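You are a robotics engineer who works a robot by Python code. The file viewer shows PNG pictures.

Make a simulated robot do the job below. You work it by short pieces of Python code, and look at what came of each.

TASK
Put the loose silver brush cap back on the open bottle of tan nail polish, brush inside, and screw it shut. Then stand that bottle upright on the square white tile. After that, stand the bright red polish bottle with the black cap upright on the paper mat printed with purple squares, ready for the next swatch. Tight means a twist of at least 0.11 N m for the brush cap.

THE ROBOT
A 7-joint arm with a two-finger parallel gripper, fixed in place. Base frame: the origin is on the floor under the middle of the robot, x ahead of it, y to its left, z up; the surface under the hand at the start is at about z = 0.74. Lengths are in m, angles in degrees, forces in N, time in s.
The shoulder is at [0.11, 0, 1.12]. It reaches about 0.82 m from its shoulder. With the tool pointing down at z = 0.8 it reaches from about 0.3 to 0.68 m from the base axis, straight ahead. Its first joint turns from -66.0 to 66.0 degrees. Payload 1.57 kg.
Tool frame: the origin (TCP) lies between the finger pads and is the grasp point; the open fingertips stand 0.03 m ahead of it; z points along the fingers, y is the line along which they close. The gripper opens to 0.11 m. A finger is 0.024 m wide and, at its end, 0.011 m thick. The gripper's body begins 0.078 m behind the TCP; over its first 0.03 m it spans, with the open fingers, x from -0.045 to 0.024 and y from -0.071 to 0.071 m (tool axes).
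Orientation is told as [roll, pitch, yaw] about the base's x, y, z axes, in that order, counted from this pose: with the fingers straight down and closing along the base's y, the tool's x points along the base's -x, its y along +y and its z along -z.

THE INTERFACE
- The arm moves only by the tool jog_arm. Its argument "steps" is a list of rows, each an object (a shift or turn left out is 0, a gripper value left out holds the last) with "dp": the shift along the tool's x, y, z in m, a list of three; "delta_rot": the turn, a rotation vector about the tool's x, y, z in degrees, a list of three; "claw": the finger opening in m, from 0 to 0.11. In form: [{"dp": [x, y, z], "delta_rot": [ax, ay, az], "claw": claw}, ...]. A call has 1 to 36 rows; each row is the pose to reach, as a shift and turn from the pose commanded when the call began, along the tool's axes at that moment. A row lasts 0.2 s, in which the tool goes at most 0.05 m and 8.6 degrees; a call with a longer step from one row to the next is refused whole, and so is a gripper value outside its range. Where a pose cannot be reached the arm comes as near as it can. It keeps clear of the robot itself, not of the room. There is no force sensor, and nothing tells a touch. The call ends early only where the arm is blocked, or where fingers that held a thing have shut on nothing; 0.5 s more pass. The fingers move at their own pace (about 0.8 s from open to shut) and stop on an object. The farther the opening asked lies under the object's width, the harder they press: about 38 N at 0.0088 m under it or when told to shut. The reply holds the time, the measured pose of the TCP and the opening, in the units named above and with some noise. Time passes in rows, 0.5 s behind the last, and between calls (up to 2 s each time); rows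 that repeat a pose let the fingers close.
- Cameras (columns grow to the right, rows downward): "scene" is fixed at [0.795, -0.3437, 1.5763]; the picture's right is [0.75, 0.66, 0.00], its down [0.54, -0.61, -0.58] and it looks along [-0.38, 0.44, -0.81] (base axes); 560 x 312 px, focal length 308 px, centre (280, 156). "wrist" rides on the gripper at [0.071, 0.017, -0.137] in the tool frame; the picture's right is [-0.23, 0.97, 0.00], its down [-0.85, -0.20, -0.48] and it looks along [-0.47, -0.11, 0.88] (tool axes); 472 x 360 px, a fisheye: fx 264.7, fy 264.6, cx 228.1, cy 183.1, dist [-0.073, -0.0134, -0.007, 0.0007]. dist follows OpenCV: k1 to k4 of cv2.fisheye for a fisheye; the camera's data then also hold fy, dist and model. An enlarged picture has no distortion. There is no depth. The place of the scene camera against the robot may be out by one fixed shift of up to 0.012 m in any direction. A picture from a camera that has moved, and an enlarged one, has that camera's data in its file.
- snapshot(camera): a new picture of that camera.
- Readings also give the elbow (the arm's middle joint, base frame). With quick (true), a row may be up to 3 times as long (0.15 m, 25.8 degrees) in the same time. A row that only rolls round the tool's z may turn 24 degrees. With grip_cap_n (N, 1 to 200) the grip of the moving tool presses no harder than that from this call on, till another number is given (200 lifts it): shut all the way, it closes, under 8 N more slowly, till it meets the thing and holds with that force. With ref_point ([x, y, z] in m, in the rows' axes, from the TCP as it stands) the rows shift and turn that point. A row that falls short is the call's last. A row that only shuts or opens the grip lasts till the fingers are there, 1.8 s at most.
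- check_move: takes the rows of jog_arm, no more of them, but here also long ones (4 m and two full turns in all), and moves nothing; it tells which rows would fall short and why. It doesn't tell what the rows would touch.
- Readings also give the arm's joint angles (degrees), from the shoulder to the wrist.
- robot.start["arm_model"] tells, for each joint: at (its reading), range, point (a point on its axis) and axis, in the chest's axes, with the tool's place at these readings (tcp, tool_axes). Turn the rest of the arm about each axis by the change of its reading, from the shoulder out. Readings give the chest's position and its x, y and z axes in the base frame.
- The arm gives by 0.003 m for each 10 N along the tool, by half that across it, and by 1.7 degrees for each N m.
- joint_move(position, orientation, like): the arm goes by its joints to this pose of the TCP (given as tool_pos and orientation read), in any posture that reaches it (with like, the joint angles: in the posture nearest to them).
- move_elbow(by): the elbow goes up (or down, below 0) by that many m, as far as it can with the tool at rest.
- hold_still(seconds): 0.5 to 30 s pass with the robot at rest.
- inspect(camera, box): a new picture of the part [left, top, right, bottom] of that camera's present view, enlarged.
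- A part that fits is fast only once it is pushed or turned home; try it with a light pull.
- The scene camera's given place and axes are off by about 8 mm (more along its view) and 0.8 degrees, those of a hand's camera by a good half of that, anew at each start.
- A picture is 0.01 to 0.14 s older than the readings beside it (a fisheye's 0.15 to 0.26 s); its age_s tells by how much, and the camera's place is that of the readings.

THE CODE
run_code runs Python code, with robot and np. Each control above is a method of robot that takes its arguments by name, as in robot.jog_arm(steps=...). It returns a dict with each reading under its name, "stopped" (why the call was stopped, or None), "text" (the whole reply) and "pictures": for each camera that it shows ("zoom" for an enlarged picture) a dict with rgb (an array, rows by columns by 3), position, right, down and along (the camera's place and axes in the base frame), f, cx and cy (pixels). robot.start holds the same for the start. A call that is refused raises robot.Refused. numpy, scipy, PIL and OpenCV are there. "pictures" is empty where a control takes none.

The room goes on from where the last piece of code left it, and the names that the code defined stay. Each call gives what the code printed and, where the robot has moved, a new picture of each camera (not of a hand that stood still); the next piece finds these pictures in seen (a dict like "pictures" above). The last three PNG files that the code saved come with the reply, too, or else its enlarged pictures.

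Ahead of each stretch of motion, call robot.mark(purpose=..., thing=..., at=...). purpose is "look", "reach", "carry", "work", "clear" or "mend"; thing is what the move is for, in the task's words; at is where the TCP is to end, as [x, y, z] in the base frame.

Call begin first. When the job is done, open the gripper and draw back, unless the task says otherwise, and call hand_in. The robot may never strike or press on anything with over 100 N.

Request:
begin()

```text
The code runs in /workdir/runs/start0.
t: 0.0
tool_pos: [0.2441, 0.2458, 1.0748]
orientation: [0.1, 0.0, 0.0]
opening: 0.1098
joint angles: [-47.8, 7.8, 25.7, 123.4, -4.4, 49.6, 76.1]
elbow: [0.1464, 0.0592, 1.4473]
chest position: [0.11, -0.0006, 1.1195]
chest axes: [[1.0, 0.0004, 0.0], [-0.0004, 1.0, 0.0], [0.0, 0.0, 1.0]]
at 0 s; pictures: scene, wrist
```

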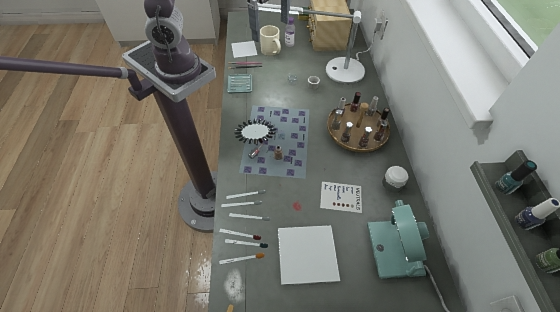

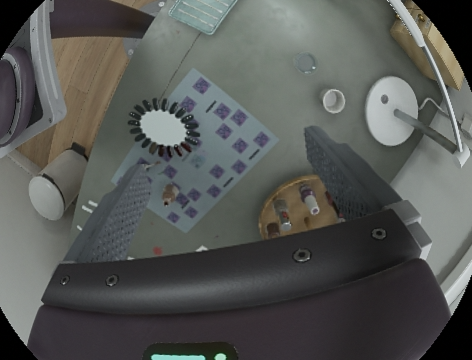

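```python
from PIL import Image
import json
print(robot.start.keys())
print(robot.start['arm_model'])
for k,p in robot.start['pictures'].items():
    print(k,{a:b for a,b in p.items() if a!='rgb'})
Z={}
def zoom(cam,box,name):
    r=robot.inspect(camera=cam,box=box)
    p=r['pictures']['zoom']
    Z[name]=p
    Image.fromarray(p['rgb']).save(name+'.png')
    print(name,p['rgb'].shape,{a:b for a,b in p.items() if a!='rgb'})
    return p
zoom('scene',[225,100,325,185],'s_mat')
zoom('scene',[315,80,405,160],'s_tray')
zoom('scene',[200,0,480,312],'s_all');
```

```text
dict_keys(['stopped', 'text', 't', 'tool_pos', 'orientation', 'opening', 'joint angles', 'elbow', 'chest position', 'chest axes', 'pictures', 'arm_model'])
{'at': [-47.77, 7.75, 25.73, 123.39, -4.42, 49.62, 76.11], 'range': [[-64.0, 64.0], [-84.0, 118.0], [-147.0, 147.0], [2.0, 147.0], [-164.0, 164.0], [-115.0, 115.0], [-172.0, 172.0]], 'point': [[0.0, 0.0, -0.114], [0.0, 0.0, 0.0], [0.0091, 0.0101, 0.1], [0.038, 0.0593, 0.3301], [0.0584, 0.1333, 0.3001], [0.1337, 0.2449, 0.193], [0.1337, 0.245, 0.129]], 'axis': [[0.0, 0.0, -1.0], [-0.7405, 0.6721, 0.0], [0.0907, 0.0999, 0.9909], [-0.9562, 0.2869, 0.0586], [0.1826, 0.7405, -0.6468], [-0.971, 0.2392, -0.0002], [0.0006, 0.0013, -1.0]], 'slides': [False, False, False, False, False, False, False], 'tcp': [0.1338, 0.2452, -0.044], 'tool_axes': [[-1.0, -0.0009, -0.0006], [-0.0009, 1.0, 0.0013], [0.0006, 0.0013, -1.0]]}
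scene {'position': array([ 0.795 , -0.3437,  1.5763]), 'right': array([0.7509, 0.6604, 0.    ]), 'down': array([ 0.5368, -0.6104, -0.5825]), 'along': array([-0.3847,  0.4374, -0.8128]), 'f': 308.1, 'cx': 280.0, 'cy': 156.0, 'age_s': 0.066}
wrist {'position': array([0.1739, 0.262 , 1.2133]), 'right': array([0.2267, 0.9739, 0.0028]), 'down': array([ 0.8549, -0.2004,  0.4785]), 'along': array([ 0.4666, -0.1061, -0.8781]), 'f': 264.7, 'cx': 228.1, 'cy': 183.1, 'fy': 264.6, 'dist': array([-0.073 , -0.0134, -0.007 ,  0.0007]), 'model': 'fisheye', 'age_s': 0.23}
s_mat (312, 560, 3) {'position': array([ 0.795 , -0.3437,  1.5763]), 'right': array([0.7509, 0.6604, 0.    ]), 'down': array([ 0.5368, -0.6104, -0.5825]), 'along': array([-0.3847,  0.4374, -0.8128]), 'f': 1130.9, 'cx': 298.4, 'cy': 205.6, 'age_s': 0.066}
s_tray (312, 560, 3) {'position': array([ 0.795 , -0.3437,  1.5763]), 'right': array([0.7509, 0.6604, 0.    ]), 'down': array([ 0.5368, -0.6104, -0.5825]), 'along': array([-0.3847,  0.4374, -0.8128]), 'f': 1201.6, 'cx': -32.0, 'cy': 296.4, 'age_s': 0.066}
s_all (312, 560, 3) {'position': array([ 0.795 , -0.3437,  1.5763]), 'right': array([0.7509, 0.6604, 0.    ]), 'down': array([ 0.5368, -0.6104, -0.5825]), 'along': array([-0.3847,  0.4374, -0.8128]), 'f': 308.1, 'cx': 280.0, 'cy': 156.0, 'age_s': 0.066}
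at 0 s; pictures: s_mat.png, s_tray.png, s_all.png
```

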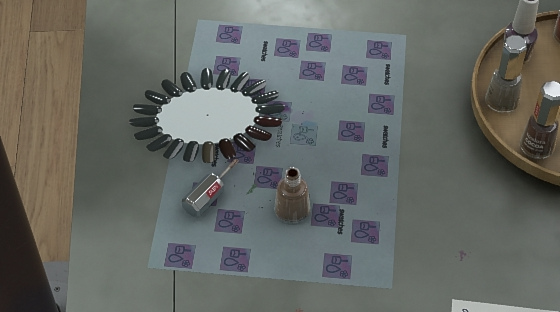

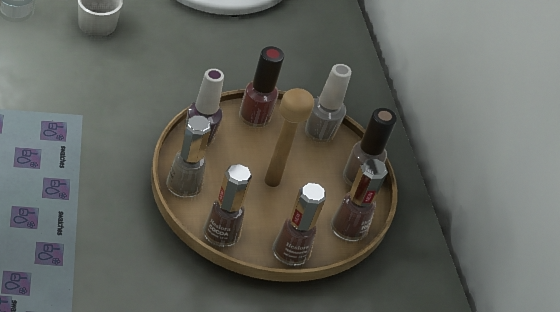

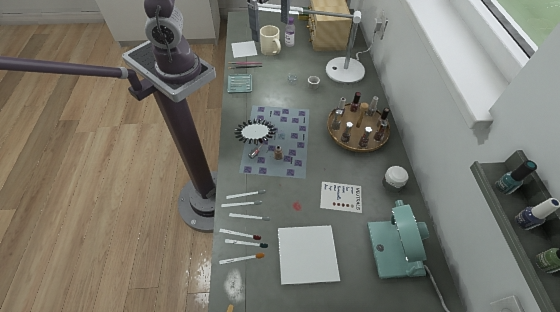

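```python
def zoom(cam,box,name,s=2,pr=False):
    r=robot.inspect(camera=cam,box=box)
    p=r['pictures']['zoom']
    Z[name]=p
    im=Image.fromarray(p['rgb']); im.resize((im.width*s,im.height*s),Image.BICUBIC).save(name+'.png')
    if pr: print(name,p['rgb'].shape,{a:b for a,b in p.items() if a!='rgb'})
    return p
zoom('scene',[240,135,295,167],'s_cap',pr=True)
zoom('wrist',[120,140,210,225],'w_cap',pr=True)
zoom('scene',[215,0,405,105],'s_top',pr=True);
```

```text
s_cap (312, 560, 3) {'position': array([ 0.795 , -0.3437,  1.5763]), 'right': array([0.7509, 0.6604, 0.    ]), 'down': array([ 0.5368, -0.6104, -0.5825]), 'along': array([-0.3847,  0.4374, -0.8128]), 'f': 3004.0, 'cx': 401.9, 'cy': 204.8, 'age_s': 0.066}
w_cap (472, 472, 3) {'position': array([0.1739, 0.262 , 1.2133]), 'right': array([0.2267, 0.9739, 0.0028]), 'down': array([ 0.8549, -0.2004,  0.4785]), 'along': array([ 0.4666, -0.1061, -0.8781]), 'f': 1255.9, 'cx': 558.0, 'cy': 239.2, 'age_s': 0.23}
s_top (312, 560, 3) {'position': array([ 0.795 , -0.3437,  1.5763]), 'right': array([0.7509, 0.6604, 0.    ]), 'down': array([ 0.5368, -0.6104, -0.5825]), 'along': array([-0.3847,  0.4374, -0.8128]), 'f': 908.1, 'cx': 191.6, 'cy': 459.8, 'age_s': 0.066}
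at 0 s; pictures: s_cap.png, w_cap.png, s_top.png
```

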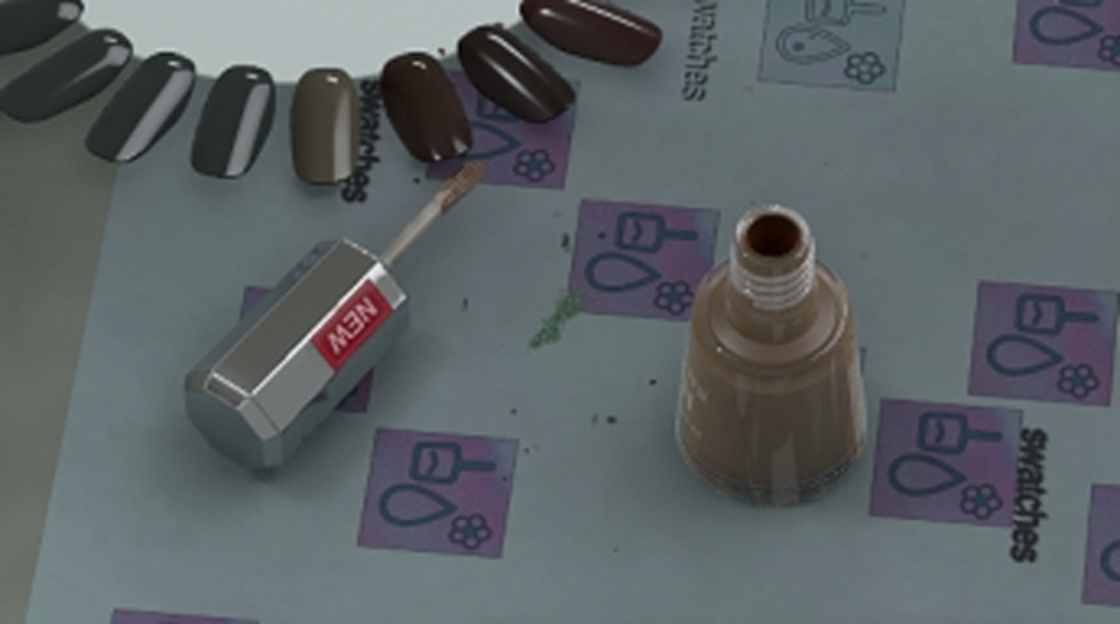

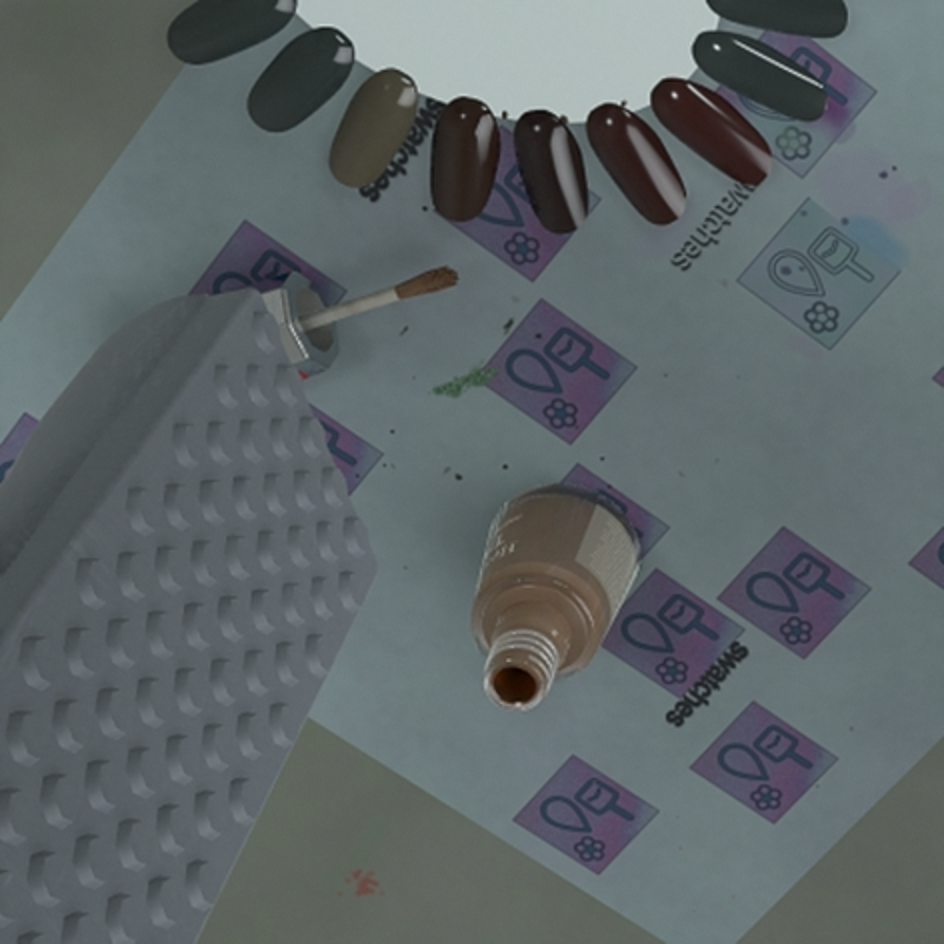

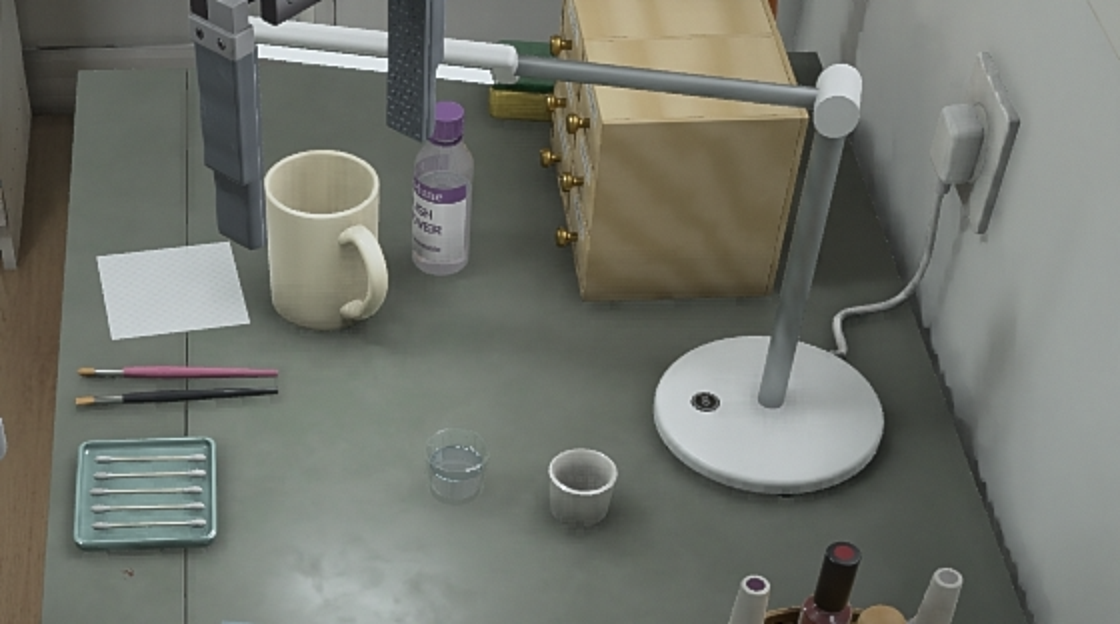

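```python
zoom('scene',[210,165,450,312],'s_bot',pr=True)
zoom('scene',[440,130,560,312],'s_shelf',pr=True)
zoom('wrist',[250,160,350,245],'w_tray',pr=True);
```

```text
s_bot (312, 560, 3) {'position': array([ 0.795 , -0.3437,  1.5763]), 'right': array([0.7509, 0.6604, 0.    ]), 'down': array([ 0.5368, -0.6104, -0.5825]), 'along': array([-0.3847,  0.4374, -0.8128]), 'f': 653.9, 'cx': 173.9, 'cy': -19.1, 'age_s': 0.066}
s_shelf (312, 560, 3) {'position': array([ 0.795 , -0.3437,  1.5763]), 'right': array([0.7509, 0.6604, 0.    ]), 'down': array([ 0.5368, -0.6104, -0.5825]), 'along': array([-0.3847,  0.4374, -0.8128]), 'f': 528.2, 'cx': 80.0, 'cy': 44.6, 'age_s': 0.066}
w_tray (472, 472, 3) {'position': array([0.1739, 0.262 , 1.2133]), 'right': array([0.2267, 0.9739, 0.0028]), 'down': array([ 0.8549, -0.2004,  0.4785]), 'along': array([ 0.4666, -0.1061, -0.8781]), 'f': 1080.2, 'cx': -89.9, 'cy': 145.2, 'age_s': 0.23}
at 0 s; pictures: s_bot.png, s_shelf.png, w_tray.png
```

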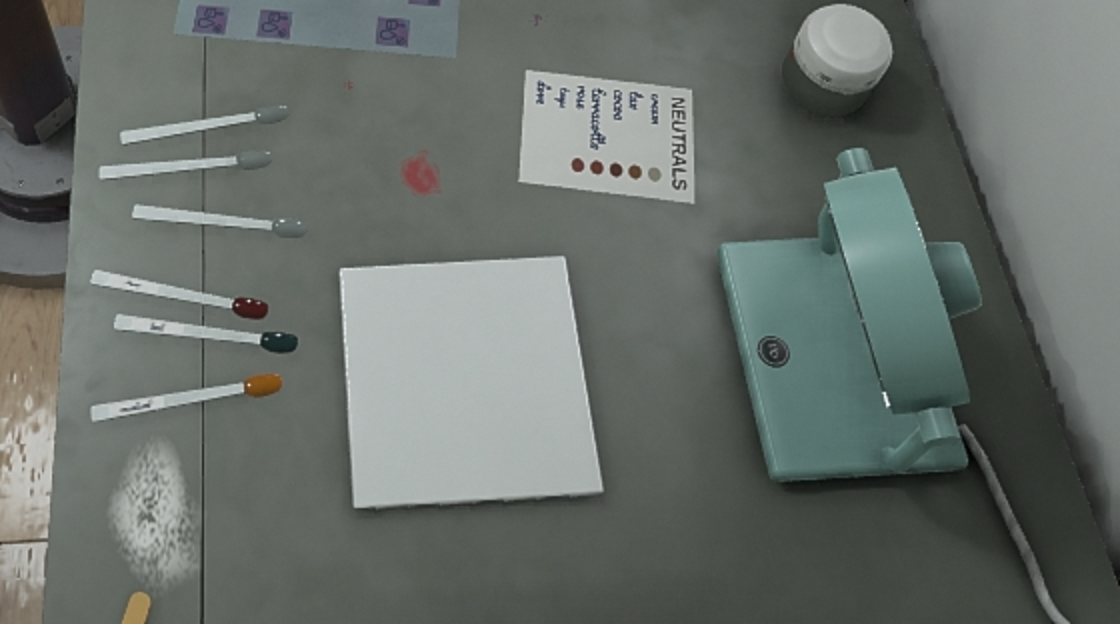

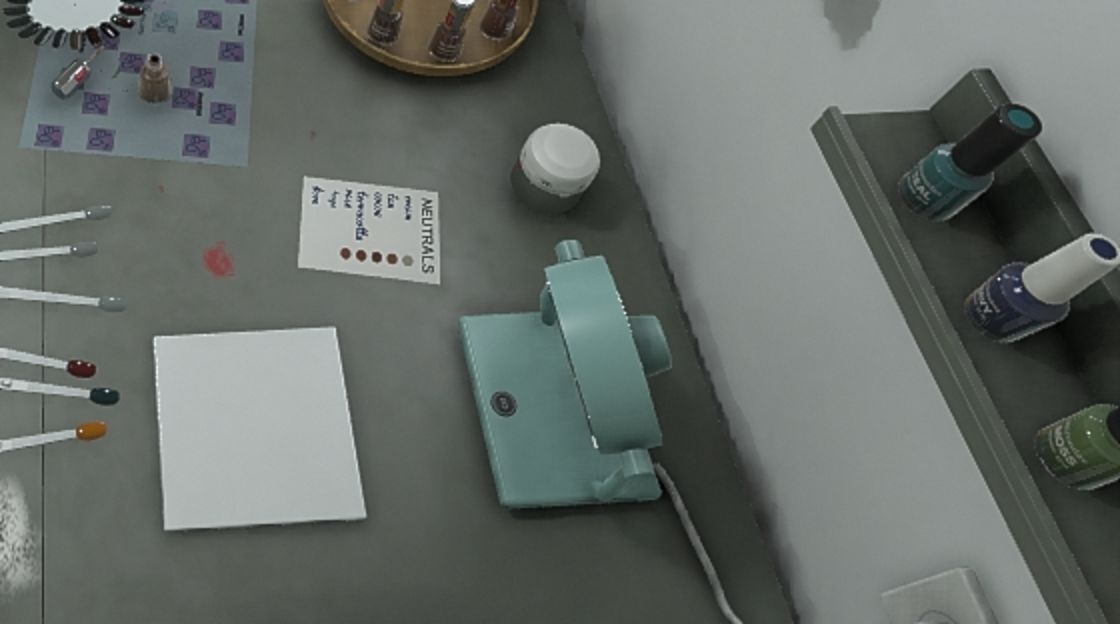

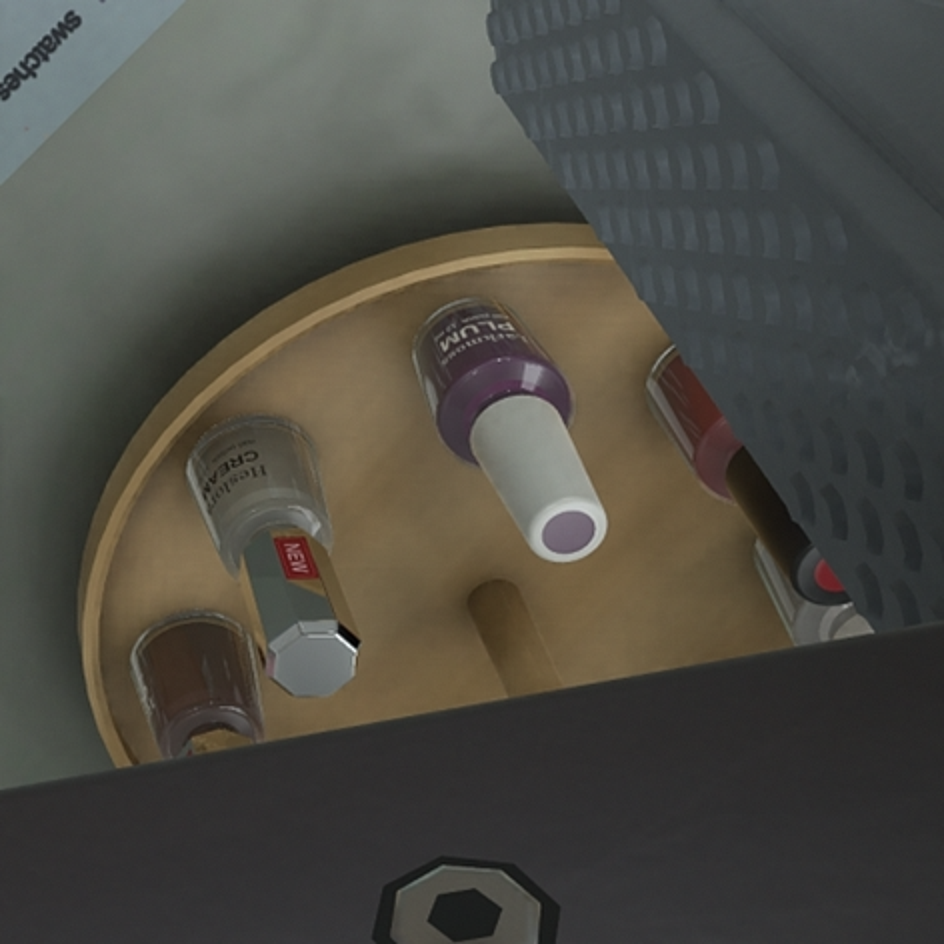

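```python
np.set_printoptions(precision=4,suppress=True,linewidth=160)
from scipy.spatial.transform import Rotation as Rot
def ray(name,u,v,s=2):
    p=Z[name]
    u=u/s; v=v/s
    d=p['along']+p['right']*(u-p['cx'])/p['f']+p['down']*(v-p['cy'])/p['f']
    return np.array(p['position']),d/np.linalg.norm(d)
def onz(name,u,v,z,s=2):
    o,d=ray(name,u,v,s); return o+d*(z-o[2])/d[2]
def tri(*obs):
    A=np.zeros((3,3));b=np.zeros(3);rs=[]
    for ob in obs:
        o,d=ray(*ob);M=np.eye(3)-np.outer(d,d);A+=M;b+=M@o;rs.append((o,M))
    x=np.linalg.solve(A,b)
    return x,[round(float(np.linalg.norm(M@(x-o))),4) for o,M in rs]
def proj(name,X,s=2):
    p=Z[name];d=np.array(X)-p['position']
    return np.array([p['cx']+p['f']*(d@p['right'])/(d@p['along']),p['cy']+p['f']*(d@p['down'])/(d@p['along'])])*s
print('mouth',tri(('s_cap',772,236),('w_cap',515,683)))
print('brush tip',tri(('s_cap',478,168),('w_cap',457,274)))
print('brush base',tri(('s_cap',443,204),('w_cap',398,292)))
print('sq c1',tri(('s_cap',583,199),('w_cap',542,298)))
print('sq c2',tri(('s_cap',719,210),('w_cap',637,367)))
print('sq c4',tri(('s_cap',568,313),('w_cap',477,377)))
print('sqB',tri(('s_cap',518,438),('w_cap',383,454)))
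print('sqC',tri(('s_cap',979,281),('w_cap',783,527)))
print('sqD',tri(('s_cap',895,91),('w_cap',830,349)))
print('sqD2',tri(('s_cap',759,80),('w_cap',737,282)))
print('red top',tri(('s_tray',272*2,53*2),('w_tray',835,575)))
print('plum top',tri(('s_tray',214*2,75*2),('w_tray',568,531)))
print('cream top',tri(('s_tray',197*2,125*2),('w_tray',312,663)))
for uv in [(340,268),(565,256),(603,490),(355,507)]: print('tile',onz('s_bot',*uv,0.745))
for uv in [(197,19),(407,35),(392,288),(148,267)]: print('mat',onz('s_mat',*uv,0.74,s=1))
```

```text
mouth (array([0.4056, 0.0912, 0.8096]), [0.0001, 0.0001])
brush tip (array([0.3374, 0.0936, 0.7672]), [0.0008, 0.0008])
brush base (array([0.3385, 0.0825, 0.7689]), [0.0002, 0.0002])
sq c1 (array([0.35  , 0.1052, 0.758 ]), [0.0002, 0.0002])
sq c2 (array([0.3689, 0.1188, 0.7579]), [0.0001, 0.0001])
sq c4 (array([0.364 , 0.0861, 0.7569]), [0.0002, 0.0002])
sqB (array([0.3758, 0.0613, 0.7576]), [0.0005, 0.0005])
sqC (array([0.4118, 0.1368, 0.7573]), [0.0003, 0.0003])
sqD (array([0.3743, 0.1581, 0.758 ]), [0.0004, 0.0004])
sqD2 (array([0.3554, 0.1442, 0.7586]), [0.0001, 0.0001])
red top (array([0.4793, 0.4085, 0.8543]), [0.0033, 0.0033])
plum top (array([0.4562, 0.3556, 0.8528]), [0.0026, 0.0026])
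cream top (array([0.4785, 0.3003, 0.8514]), [0.0018, 0.0018])
tile [ 0.5642 -0.0892  0.745 ]
tile [0.6724 0.0172 0.745 ]
tile [ 0.7781 -0.0901  0.745 ]
tile [ 0.6715 -0.1968  0.745 ]
mat [0.1642 0.2151 0.74  ]
mat [0.341  0.3403 0.74  ]
mat [0.5178 0.094  0.74  ]
mat [ 0.344  -0.0303  0.74  ]
at 0 s; pictures: none, as the robot has not moved
```

```python
def grab(cam,box,name):
    r=robot.inspect(camera=cam,box=box)
    Z[name]=r['pictures']['zoom']; return r
r=grab('wrist',[105,60,285,240],'w0_mat')
print(r.keys()); print(r['text'])
for i,b in enumerate([[160,60,250,150],[195,110,285,200],[150,150,240,240],[105,130,195,220]]): grab('wrist',b,'w0_%d'%i)
for i,b in enumerate([[238,102,313,144],[236,140,311,182]]): grab('scene',b,'s0_%d'%i)
zoom('wrist',[105,60,285,240],'w0_mat')
zoom('wrist',[290,110,380,200],'w0_fR')
zoom('scene',[100,0,240,110],'s_robot')
R0=np.diag([-1.,1,-1])
def ori2R(o): return Rot.from_euler('xyz',o,degrees=True).as_matrix()@R0
def R2ori(R): return Rot.from_matrix(R@R0.T).as_euler('xyz',degrees=True)
AM=robot.start['arm_model']
CH=np.array([0.11,0,1.12])
def fk(q,allp=False):
    R=np.eye(3);t=np.zeros(3);pts=[]
    for i in range(7):
        a=np.array(AM['axis'][i]);a=a/np.linalg.norm(a);p=np.array(AM['point'][i])
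        pts.append(R@p+t+CH)
        Ri=Rot.from_rotvec(a*np.radians(q[i]-AM['at'][i])).as_matrix()
        t=t+R@(p-Ri@p);R=R@Ri
    P=R@np.array(AM['tcp'])+t+CH;Rt=R@np.array(AM['tool_axes']).T
    return (P,Rt,np.array(pts)) if allp else (P,Rt)
print(fk(AM['at'],True))
print(fk([0]*7,True))
r=robot.snapshot(camera='wrist');print(r['text'])
```

```text
dict_keys(['stopped', 'text', '2.18 times; it has an f, cx and cy of its own', 'pictures'])
2.18 times; it has an f, cx and cy of its own
(array([0.2438, 0.2452, 1.076 ]), array([[-1.    , -0.0009,  0.0006],
       [-0.0009,  1.    ,  0.0013],
       [-0.0006,  0.0013, -1.    ]]), array([[0.11  , 0.    , 1.006 ],
       [0.11  , 0.    , 1.12  ],
       [0.1191, 0.0101, 1.22  ],
       [0.148 , 0.0593, 1.4501],
       [0.1684, 0.1333, 1.4201],
       [0.2437, 0.2449, 1.313 ],
       [0.2437, 0.245 , 1.249 ]]))
(array([ 0.1101, -0.0464,  1.937 ]), array([[ 1.    , -0.    ,  0.0001],
       [ 0.    ,  1.    , -0.0001],
       [-0.0001,  0.0001,  1.    ]]), array([[ 0.11  ,  0.    ,  1.006 ],
       [ 0.11  ,  0.    ,  1.12  ],
       [ 0.11  ,  0.    ,  1.2209],
       [ 0.137 ,  0.    ,  1.4564],
       [ 0.1101, -0.    ,  1.5344],
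       [ 0.1101, -0.0464,  1.7   ],
       [ 0.1101, -0.0464,  1.764 ]]))
taken
at 0 s; pictures: w0_mat.png, w0_fR.png, s_robot.png
```

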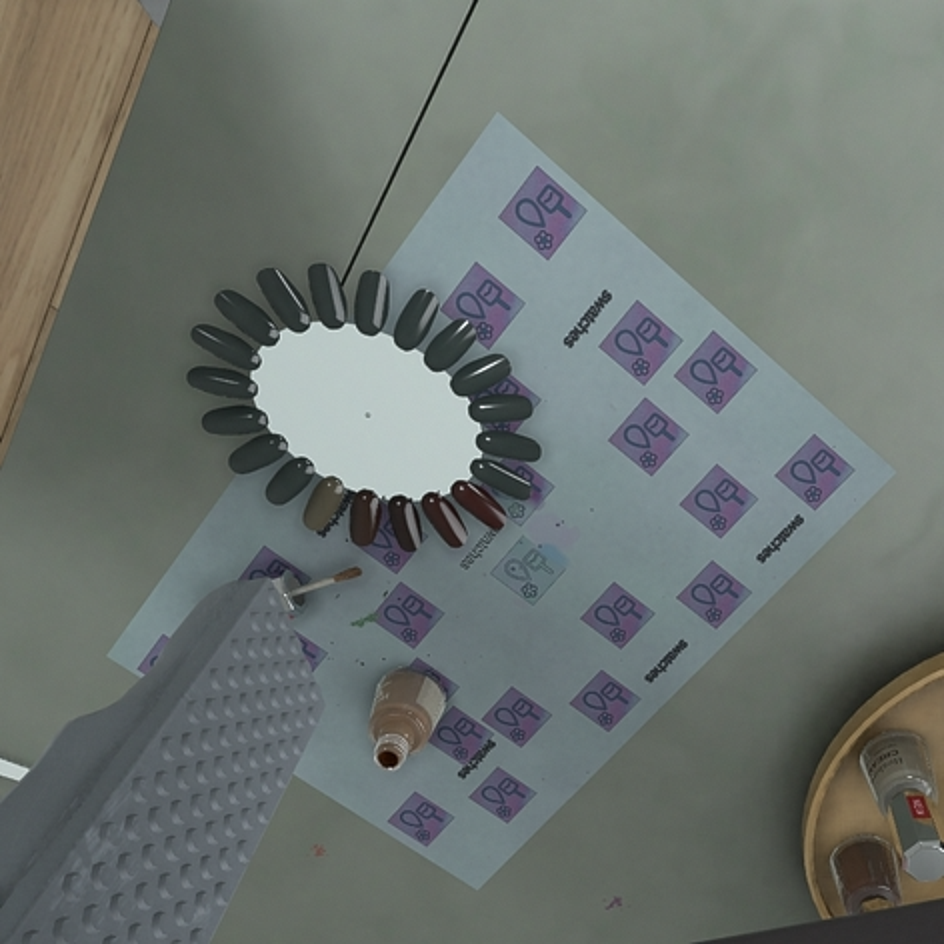

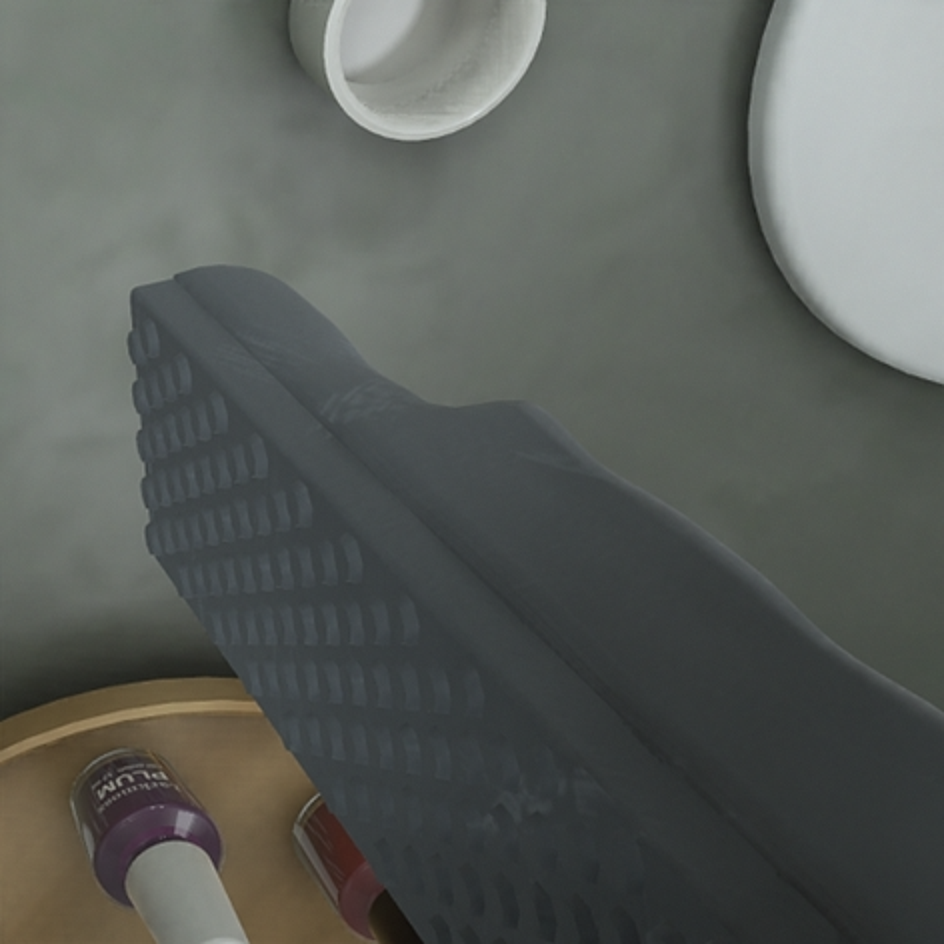

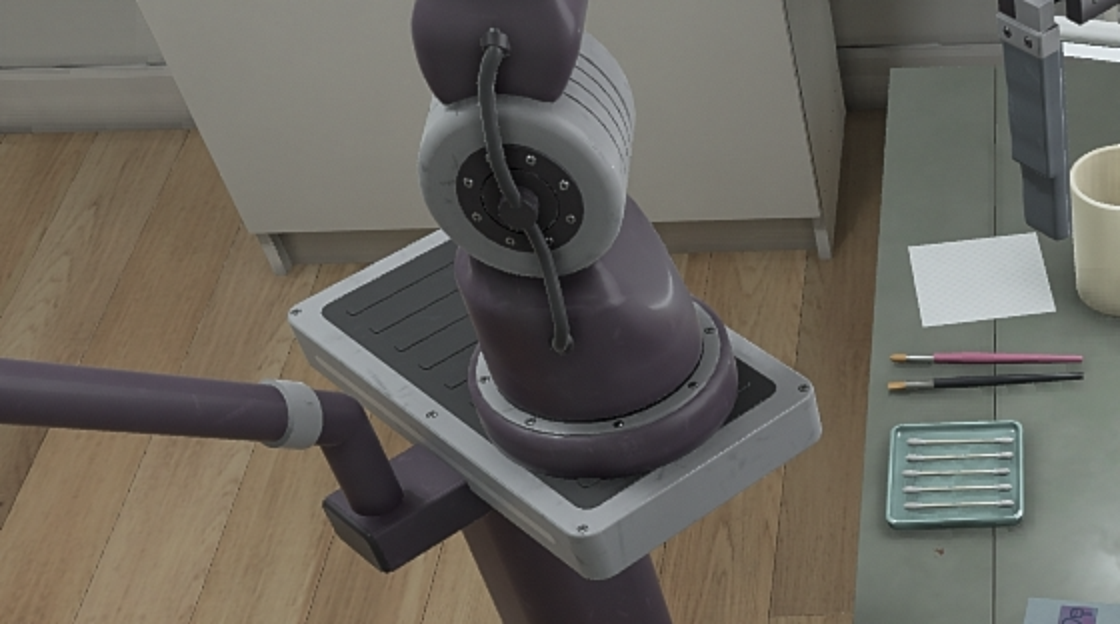

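```python
P0=np.array(robot.start['tool_pos']);Rs=ori2R(robot.start['orientation'])
def ray_tool(name,u,v,P,R,s=2):
    o,d=ray(name,u,v,s); return R.T@(o-P),R.T@d
for nm,y,pts in [('w0_fR',.055,[(133,288),(150,555),(430,940),(700,870)]),('w_cap',-.055,[(260,292),(376,565),(195,940),(0,650)])]:
    for uv in pts:
        o,d=ray_tool(nm,*uv,P0,Rs);print(nm,uv,o+d*(y-o[1])/d[1])
# cap
for uv in [(222,425),(375,275),(443,204),(478,168)]: print(onz('s_cap',*uv,0.7685))
for uv in [(208,372),(240,398),(343,239),(375,262)]: print('topface',onz('s_cap',*uv,0.779))
cmd={'P':P0.copy(),'R':Rs.copy()}
def rows_to(poses,P=None,R=None):
    P=cmd['P'] if P is None else P;R=cmd['R'] if R is None else R
    out=[]
    for ps in poses:
        row={'dp':(R.T@(ps[0]-P)).tolist(),'delta_rot':np.degrees(Rot.from_matrix(R.T@ps[1]).as_rotvec()).tolist()}
        if len(ps)>2 and ps[2] is not None: row['claw']=float(ps[2])
        out.append(row)
    return out
def Rz(a): return Rot.from_euler('z',a,degrees=True).as_matrix()
def Ry(a): return Rot.from_euler('y',a,degrees=True).as_matrix()
def TR(yaw,tilt): return Rz(yaw)@R0@Ry(tilt)   # tilt>0: fingers point toward camera side
for th in (45,50,55):
    Rg=TR(-82,th);print(th,Rg[:,2],R2ori(Rg))
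    Pg=np.array([0.344,0.035,0.765])-0.02*Rg[:,2]
    print(robot.check_move(steps=rows_to([(Pg+[0,-0.02,0.12],Rg),(Pg,Rg)]))['text'])
```

```text
w0_fR (133, 288) [0.0127 0.055  0.0242]
w0_fR (150, 555) [-0.0123  0.055   0.0266]
w0_fR (430, 940) [-0.0107  0.055  -0.0353]
w0_fR (700, 870) [ 0.0137  0.055  -0.0651]
w_cap (260, 292) [ 0.0154 -0.055   0.0152]
w_cap (376, 565) [-0.0062 -0.055   0.0149]
w_cap (195, 940) [-0.0068 -0.055  -0.0259]
w_cap (0, 650) [ 0.0155 -0.055  -0.0294]
[0.3426 0.0252 0.7685]
[0.3401 0.0643 0.7685]
[0.3384 0.0828 0.7685]
[0.3376 0.0924 0.7685]
topface [0.3393 0.0265 0.779 ]
topface [0.3469 0.0262 0.779 ]
topface [0.3369 0.0609 0.779 ]
topface [0.3442 0.061  0.779 ]
45 [-0.0984  0.7002 -0.7071] [  0.  45. -82.]
every row is in reach
50 [-0.1066  0.7586 -0.6428] [  0.  50. -82.]
every row is in reach
55 [-0.114   0.8112 -0.5736] [  0.  55. -82.]
every row is in reach
at 0 s; pictures: scene, wrist
```

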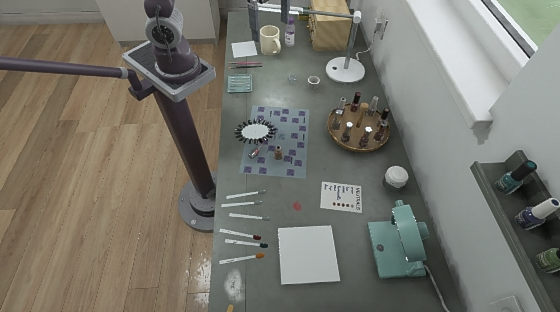

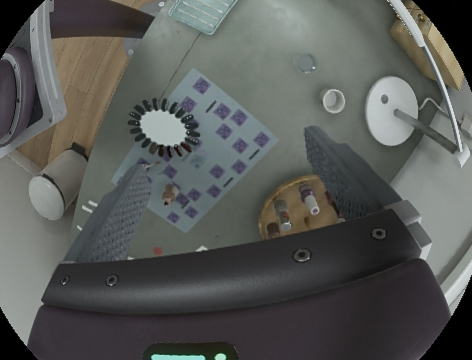

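```python
LOG=[]
def slerpR(Ra,Rb,s): return Ra@Rot.from_rotvec(Rot.from_matrix(Ra.T@Rb).as_rotvec()*s).as_matrix()
def ease(n):
    t=np.arange(1,n+1)/n; return 0.5*t+0.5*(3*t*t-2*t**3)
def show(r):
    print('stopped',r['stopped'],'t',r['t'],'pos',r['tool_pos'],'ori',r['orientation'],'open',r['opening'],'q',r['joint angles'])
def run(poses,**kw):
    r=robot.jog_arm(steps=rows_to(poses),**kw)
    if r['stopped'] is None:
        cmd['P']=np.array(poses[-1][0],float);cmd['R']=poses[-1][1].copy()
    else:
        print(r['text']);cmd['P']=np.array(r['tool_pos']);cmd['R']=ori2R(r['orientation'])
    LOG.append(r);show(r);print('  cmd',cmd['P'],R2ori(cmd['R']),'err mm',(np.array(r['tool_pos'])-cmd['P'])*1000)
    return r
def bez(pts,s):
    pts=[np.array(p,float) for p in pts]
    while len(pts)>1: pts=[a+(b-a)*s for a,b in zip(pts[:-1],pts[1:])]
    return pts[0]
P1=np.array([0.349,-0.02,0.92])
poses=[(bez([P0,[0.34,0.15,1.03],P1],s),TR(-86*s,35*s),0.11-0.06*s) for s in ease(14)]
print(robot.check_move(steps=rows_to(poses))['text'])
robot.mark(purpose='reach',thing='loose silver brush cap',at=[0.343,0.02,0.78])
r=run(poses);print(r['text'])
```

```text
every row is in reach
stopped None t 3.5 pos [0.3488, -0.0226, 0.92] ori [0.1, 35.0, -86.1] open 0.0501 q [30.3, 41.7, 5.7, 125.7, 43.4, 40.0, 20.2]
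  cmd [ 0.349 -0.02   0.92 ] [  0.  35. -86.] err mm [-0.2 -2.6  0. ]
t: 3.5
tool_pos: [0.3488, -0.0226, 0.92]
orientation: [0.1, 35.0, -86.1]
opening: 0.0501
joint angles: [30.3, 41.7, 5.7, 125.7, 43.4, 40.0, 20.2]
elbow: [0.3232, -0.1202, 1.3506]
joints allow a turn about the tool's z of: [180.0, -250.0]
chest position: [0.11, -0.0006, 1.1195]
chest axes: [[1.0, 0.0, 0.0], [0.0, 1.0, 0.0], [0.0, 0.0, 1.0]]
at 3 s; pictures: scene, wrist
```

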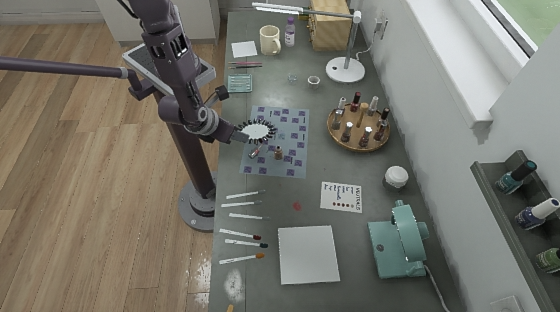

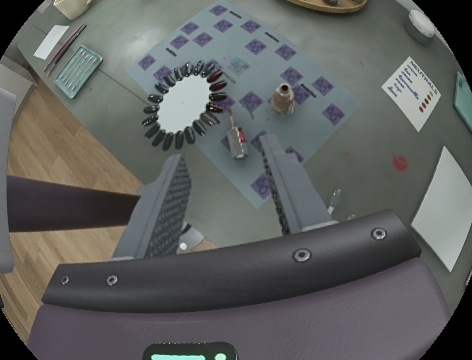

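```python
print(fk(r['joint angles'])[0])
print({a:b for a,b in seen['wrist'].items() if a!='rgb'})
w0=robot.start['pictures']['wrist']
print('mount0',Rs.T@(w0['position']-P0),Rs.T@w0['along'],Rs.T@w0['right'])
Rm=ori2R(r['orientation']);w=seen['wrist']
print('mount1',Rm.T@(w['position']-r['tool_pos']),Rm.T@w['along'],Rm.T@w['right'])
for i,b in enumerate([[150,0,240,90],[220,5,310,95],[275,50,365,140],[230,115,320,205],[165,110,255,200]]): grab('wrist',b,'w1_%d'%i)
zoom('wrist',[210,70,305,165],'w1_cap',pr=True)
zoom('wrist',[160,110,300,250],'w1_f',pr=True)
zoom('scene',[160,75,300,165],'s1_hand');
```

```text
[ 0.3485 -0.0226  0.9188]
{'position': array([ 0.3669, -0.0415,  1.0724]), 'right': array([ 0.9845, -0.1184, -0.1294]), 'down': array([-0.1316, -0.9864, -0.0986]), 'along': array([-0.116 ,  0.114 , -0.9867]), 'f': 264.7, 'cx': 228.1, 'cy': 183.1, 'fy': 264.6, 'dist': array([-0.073 , -0.0134, -0.007 ,  0.0007]), 'model': 'fisheye', 'age_s': 0.224}
mount0 [ 0.0702  0.0164 -0.1385] [-0.4666 -0.1076  0.8779] [-0.2267  0.9739 -0.0011]
mount1 [ 0.071   0.017  -0.1363] [-0.4663 -0.1095  0.8778] [-0.2258  0.9742  0.0015]
w1_cap (472, 472, 3) {'position': array([ 0.3669, -0.0415,  1.0724]), 'right': array([ 0.9845, -0.1184, -0.1294]), 'down': array([-0.1316, -0.9864, -0.0986]), 'along': array([-0.116 ,  0.114 , -0.9867]), 'f': 1140.4, 'cx': 90.9, 'cy': 550.0, 'age_s': 0.224}
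w1_f (472, 472, 3) {'position': array([ 0.3669, -0.0415,  1.0724]), 'right': array([ 0.9845, -0.1184, -0.1294]), 'down': array([-0.1316, -0.9864, -0.0986]), 'along': array([-0.116 ,  0.114 , -0.9867]), 'f': 838.4, 'cx': 229.1, 'cy': 247.0, 'age_s': 0.224}
at 3 s; pictures: w1_cap.png, w1_f.png, s1_hand.png
```

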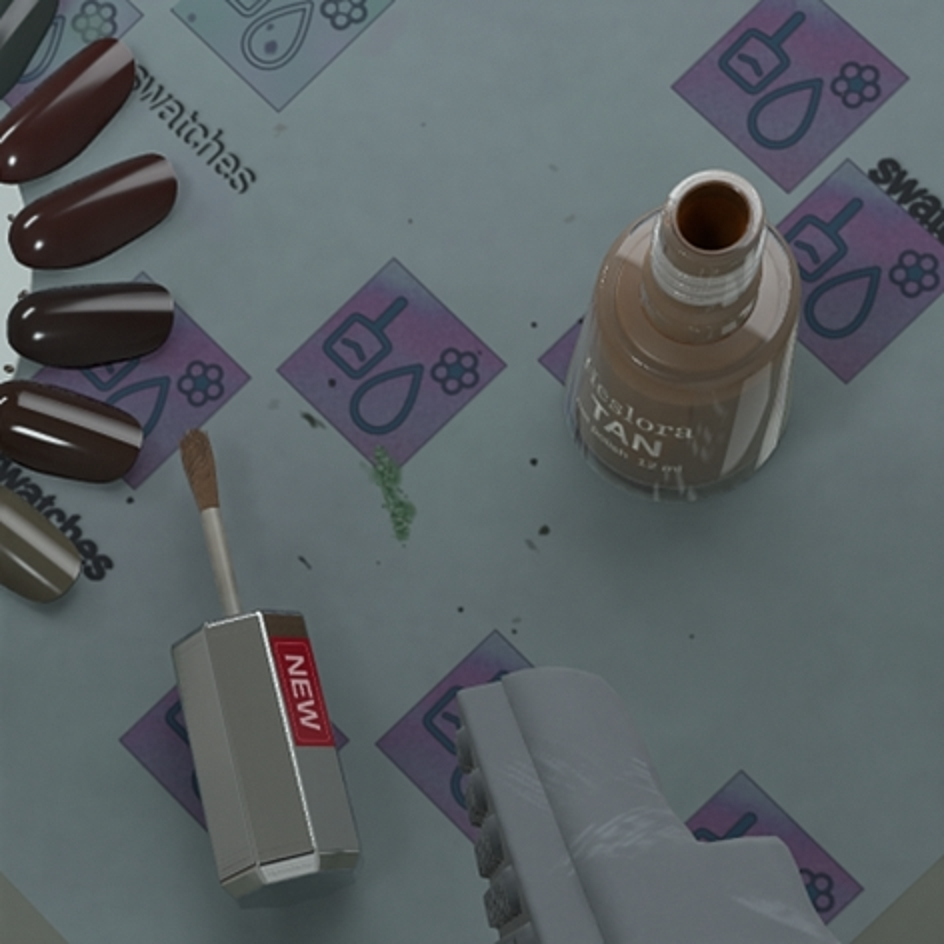

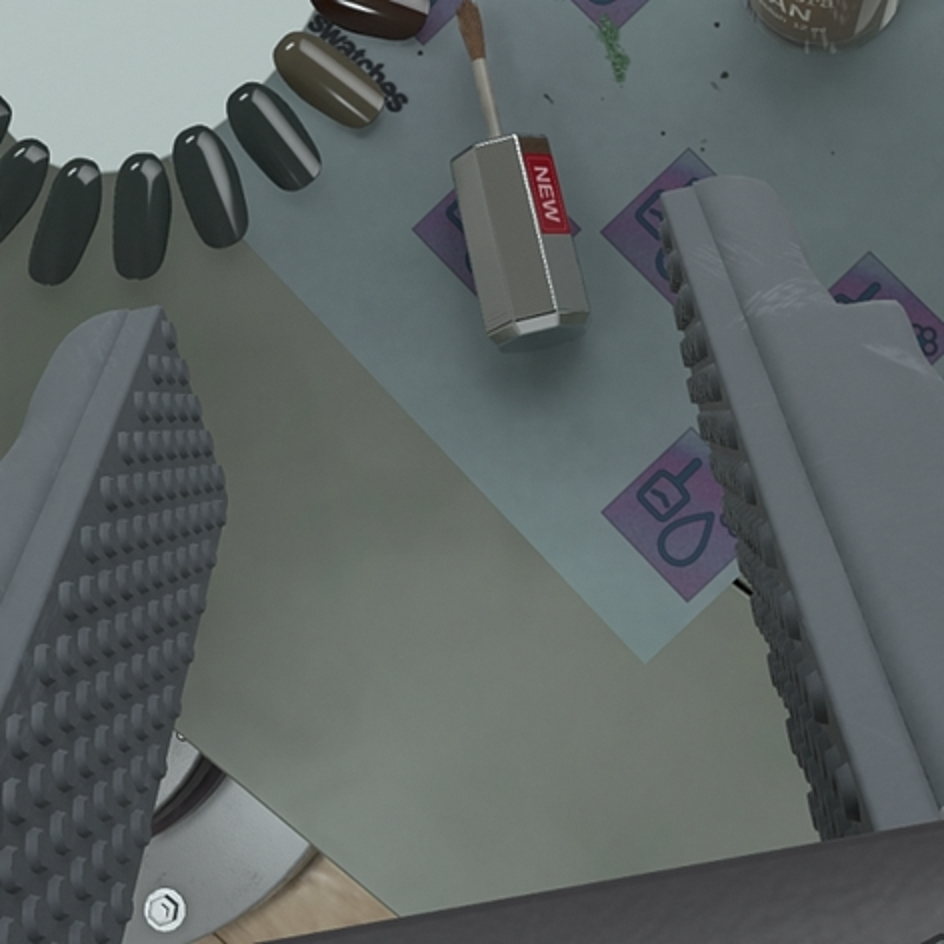

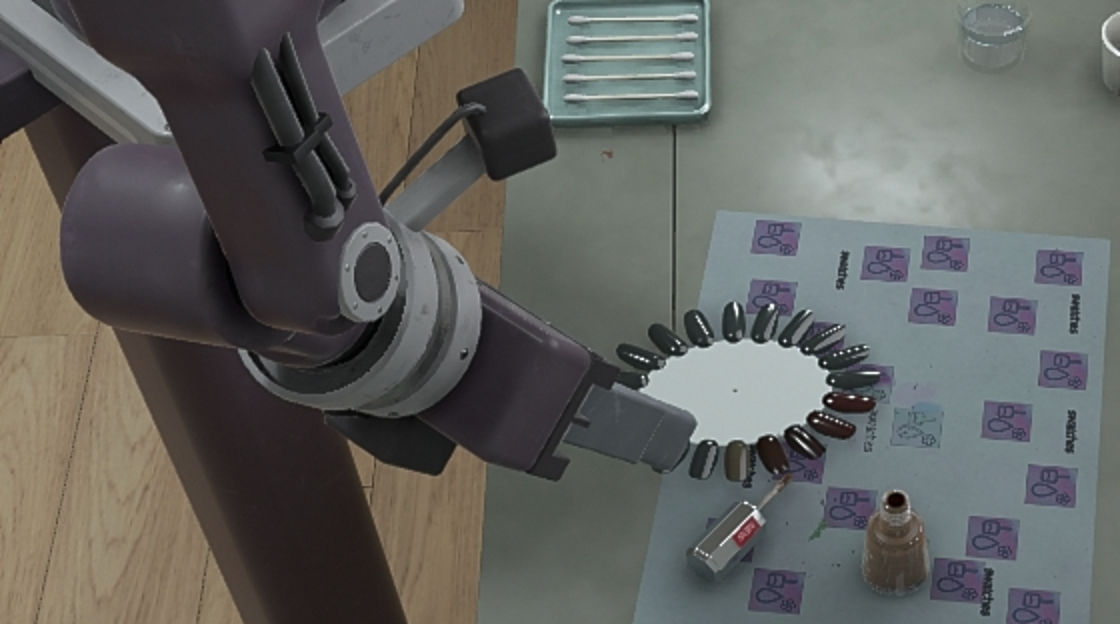

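```python
import cv2
from scipy.optimize import least_squares
CAL={'w':np.zeros(6),'s':np.zeros(6),'z':0.75}
def camOf(name,cal=None):
    cal=CAL if cal is None else cal
    p=Z[name];C=np.array([p['right'],p['down'],p['along']]).T
    U,_,Vt=np.linalg.svd(C);C=U@Vt
    c=cal[name[0]]
    return np.array(p['position'])+C@c[:3],C@Rot.from_rotvec(c[3:]).as_matrix(),p['f'],p['cx'],p['cy']
def ray(name,u,v,s=2):
    o,C,f,cx,cy=camOf(name);d=C@np.array([(u/s-cx)/f,(v/s-cy)/f,1]);return o,d/np.linalg.norm(d)
def proj(name,X,s=2,cal=None):
    o,C,f,cx,cy=camOf(name,cal);d=(np.array(X)-o)@C
    return np.stack([cx+f*d[...,0]/d[...,2],cy+f*d[...,1]/d[...,2]],-1)*s
def ortho(name,c,half,res,z):
    n=int(round(half/res));g=np.arange(-n,n+1)*res
    X=np.stack(np.broadcast_arrays(c[0]+g[None,:],c[1]-g[:,None],z),-1)
    uv=(proj(name,X,1)-0.5).astype(np.float32);im=Z[name]['rgb']
    ok=(uv[...,0]>=0)&(uv[...,1]>=0)&(uv[...,0]<im.shape[1]-1)&(uv[...,1]<im.shape[0]-1)
    return cv2.remap(im,uv[...,0],uv[...,1],cv2.INTER_LINEAR),ok
print('sq c1',tri(('w1_cap',276,370),('w_cap',542,298)))
print('sq c2',tri(('w1_cap',393,257),('w_cap',637,367)))
print('sqB',tri(('w1_cap',497,630),('w_cap',383,454)))
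print('sqC',tri(('w1_cap',670,87),('w_cap',783,527)))
print('sqD2',tri(('w1_cap',279,111),('w_cap',737,282)))
print('mouth',tri(('w1_cap',714,215),('w_cap',515,683)))
ims=[ortho(n,(0.35,0.15),0.19,0.0005,0.755)[0] for n in('w0_mat','s_mat')]
Image.fromarray(np.hstack(ims)).save('o.png')
```

```text
sq c1 (array([0.355 , 0.1019, 0.7473]), [0.0008, 0.0008])
sq c2 (array([0.3742, 0.1159, 0.7476]), [0.0008, 0.0008])
sqB (array([0.3817, 0.0575, 0.7472]), [0.0009, 0.0009])
sqC (array([0.4174, 0.1342, 0.7478]), [0.0008, 0.0008])
sqD2 (array([0.3604, 0.1416, 0.7477]), [0.0008, 0.0008])
mouth (array([0.4115, 0.0879, 0.8013]), [0.0011, 0.0011])
at 3 s; pictures: o.png
```

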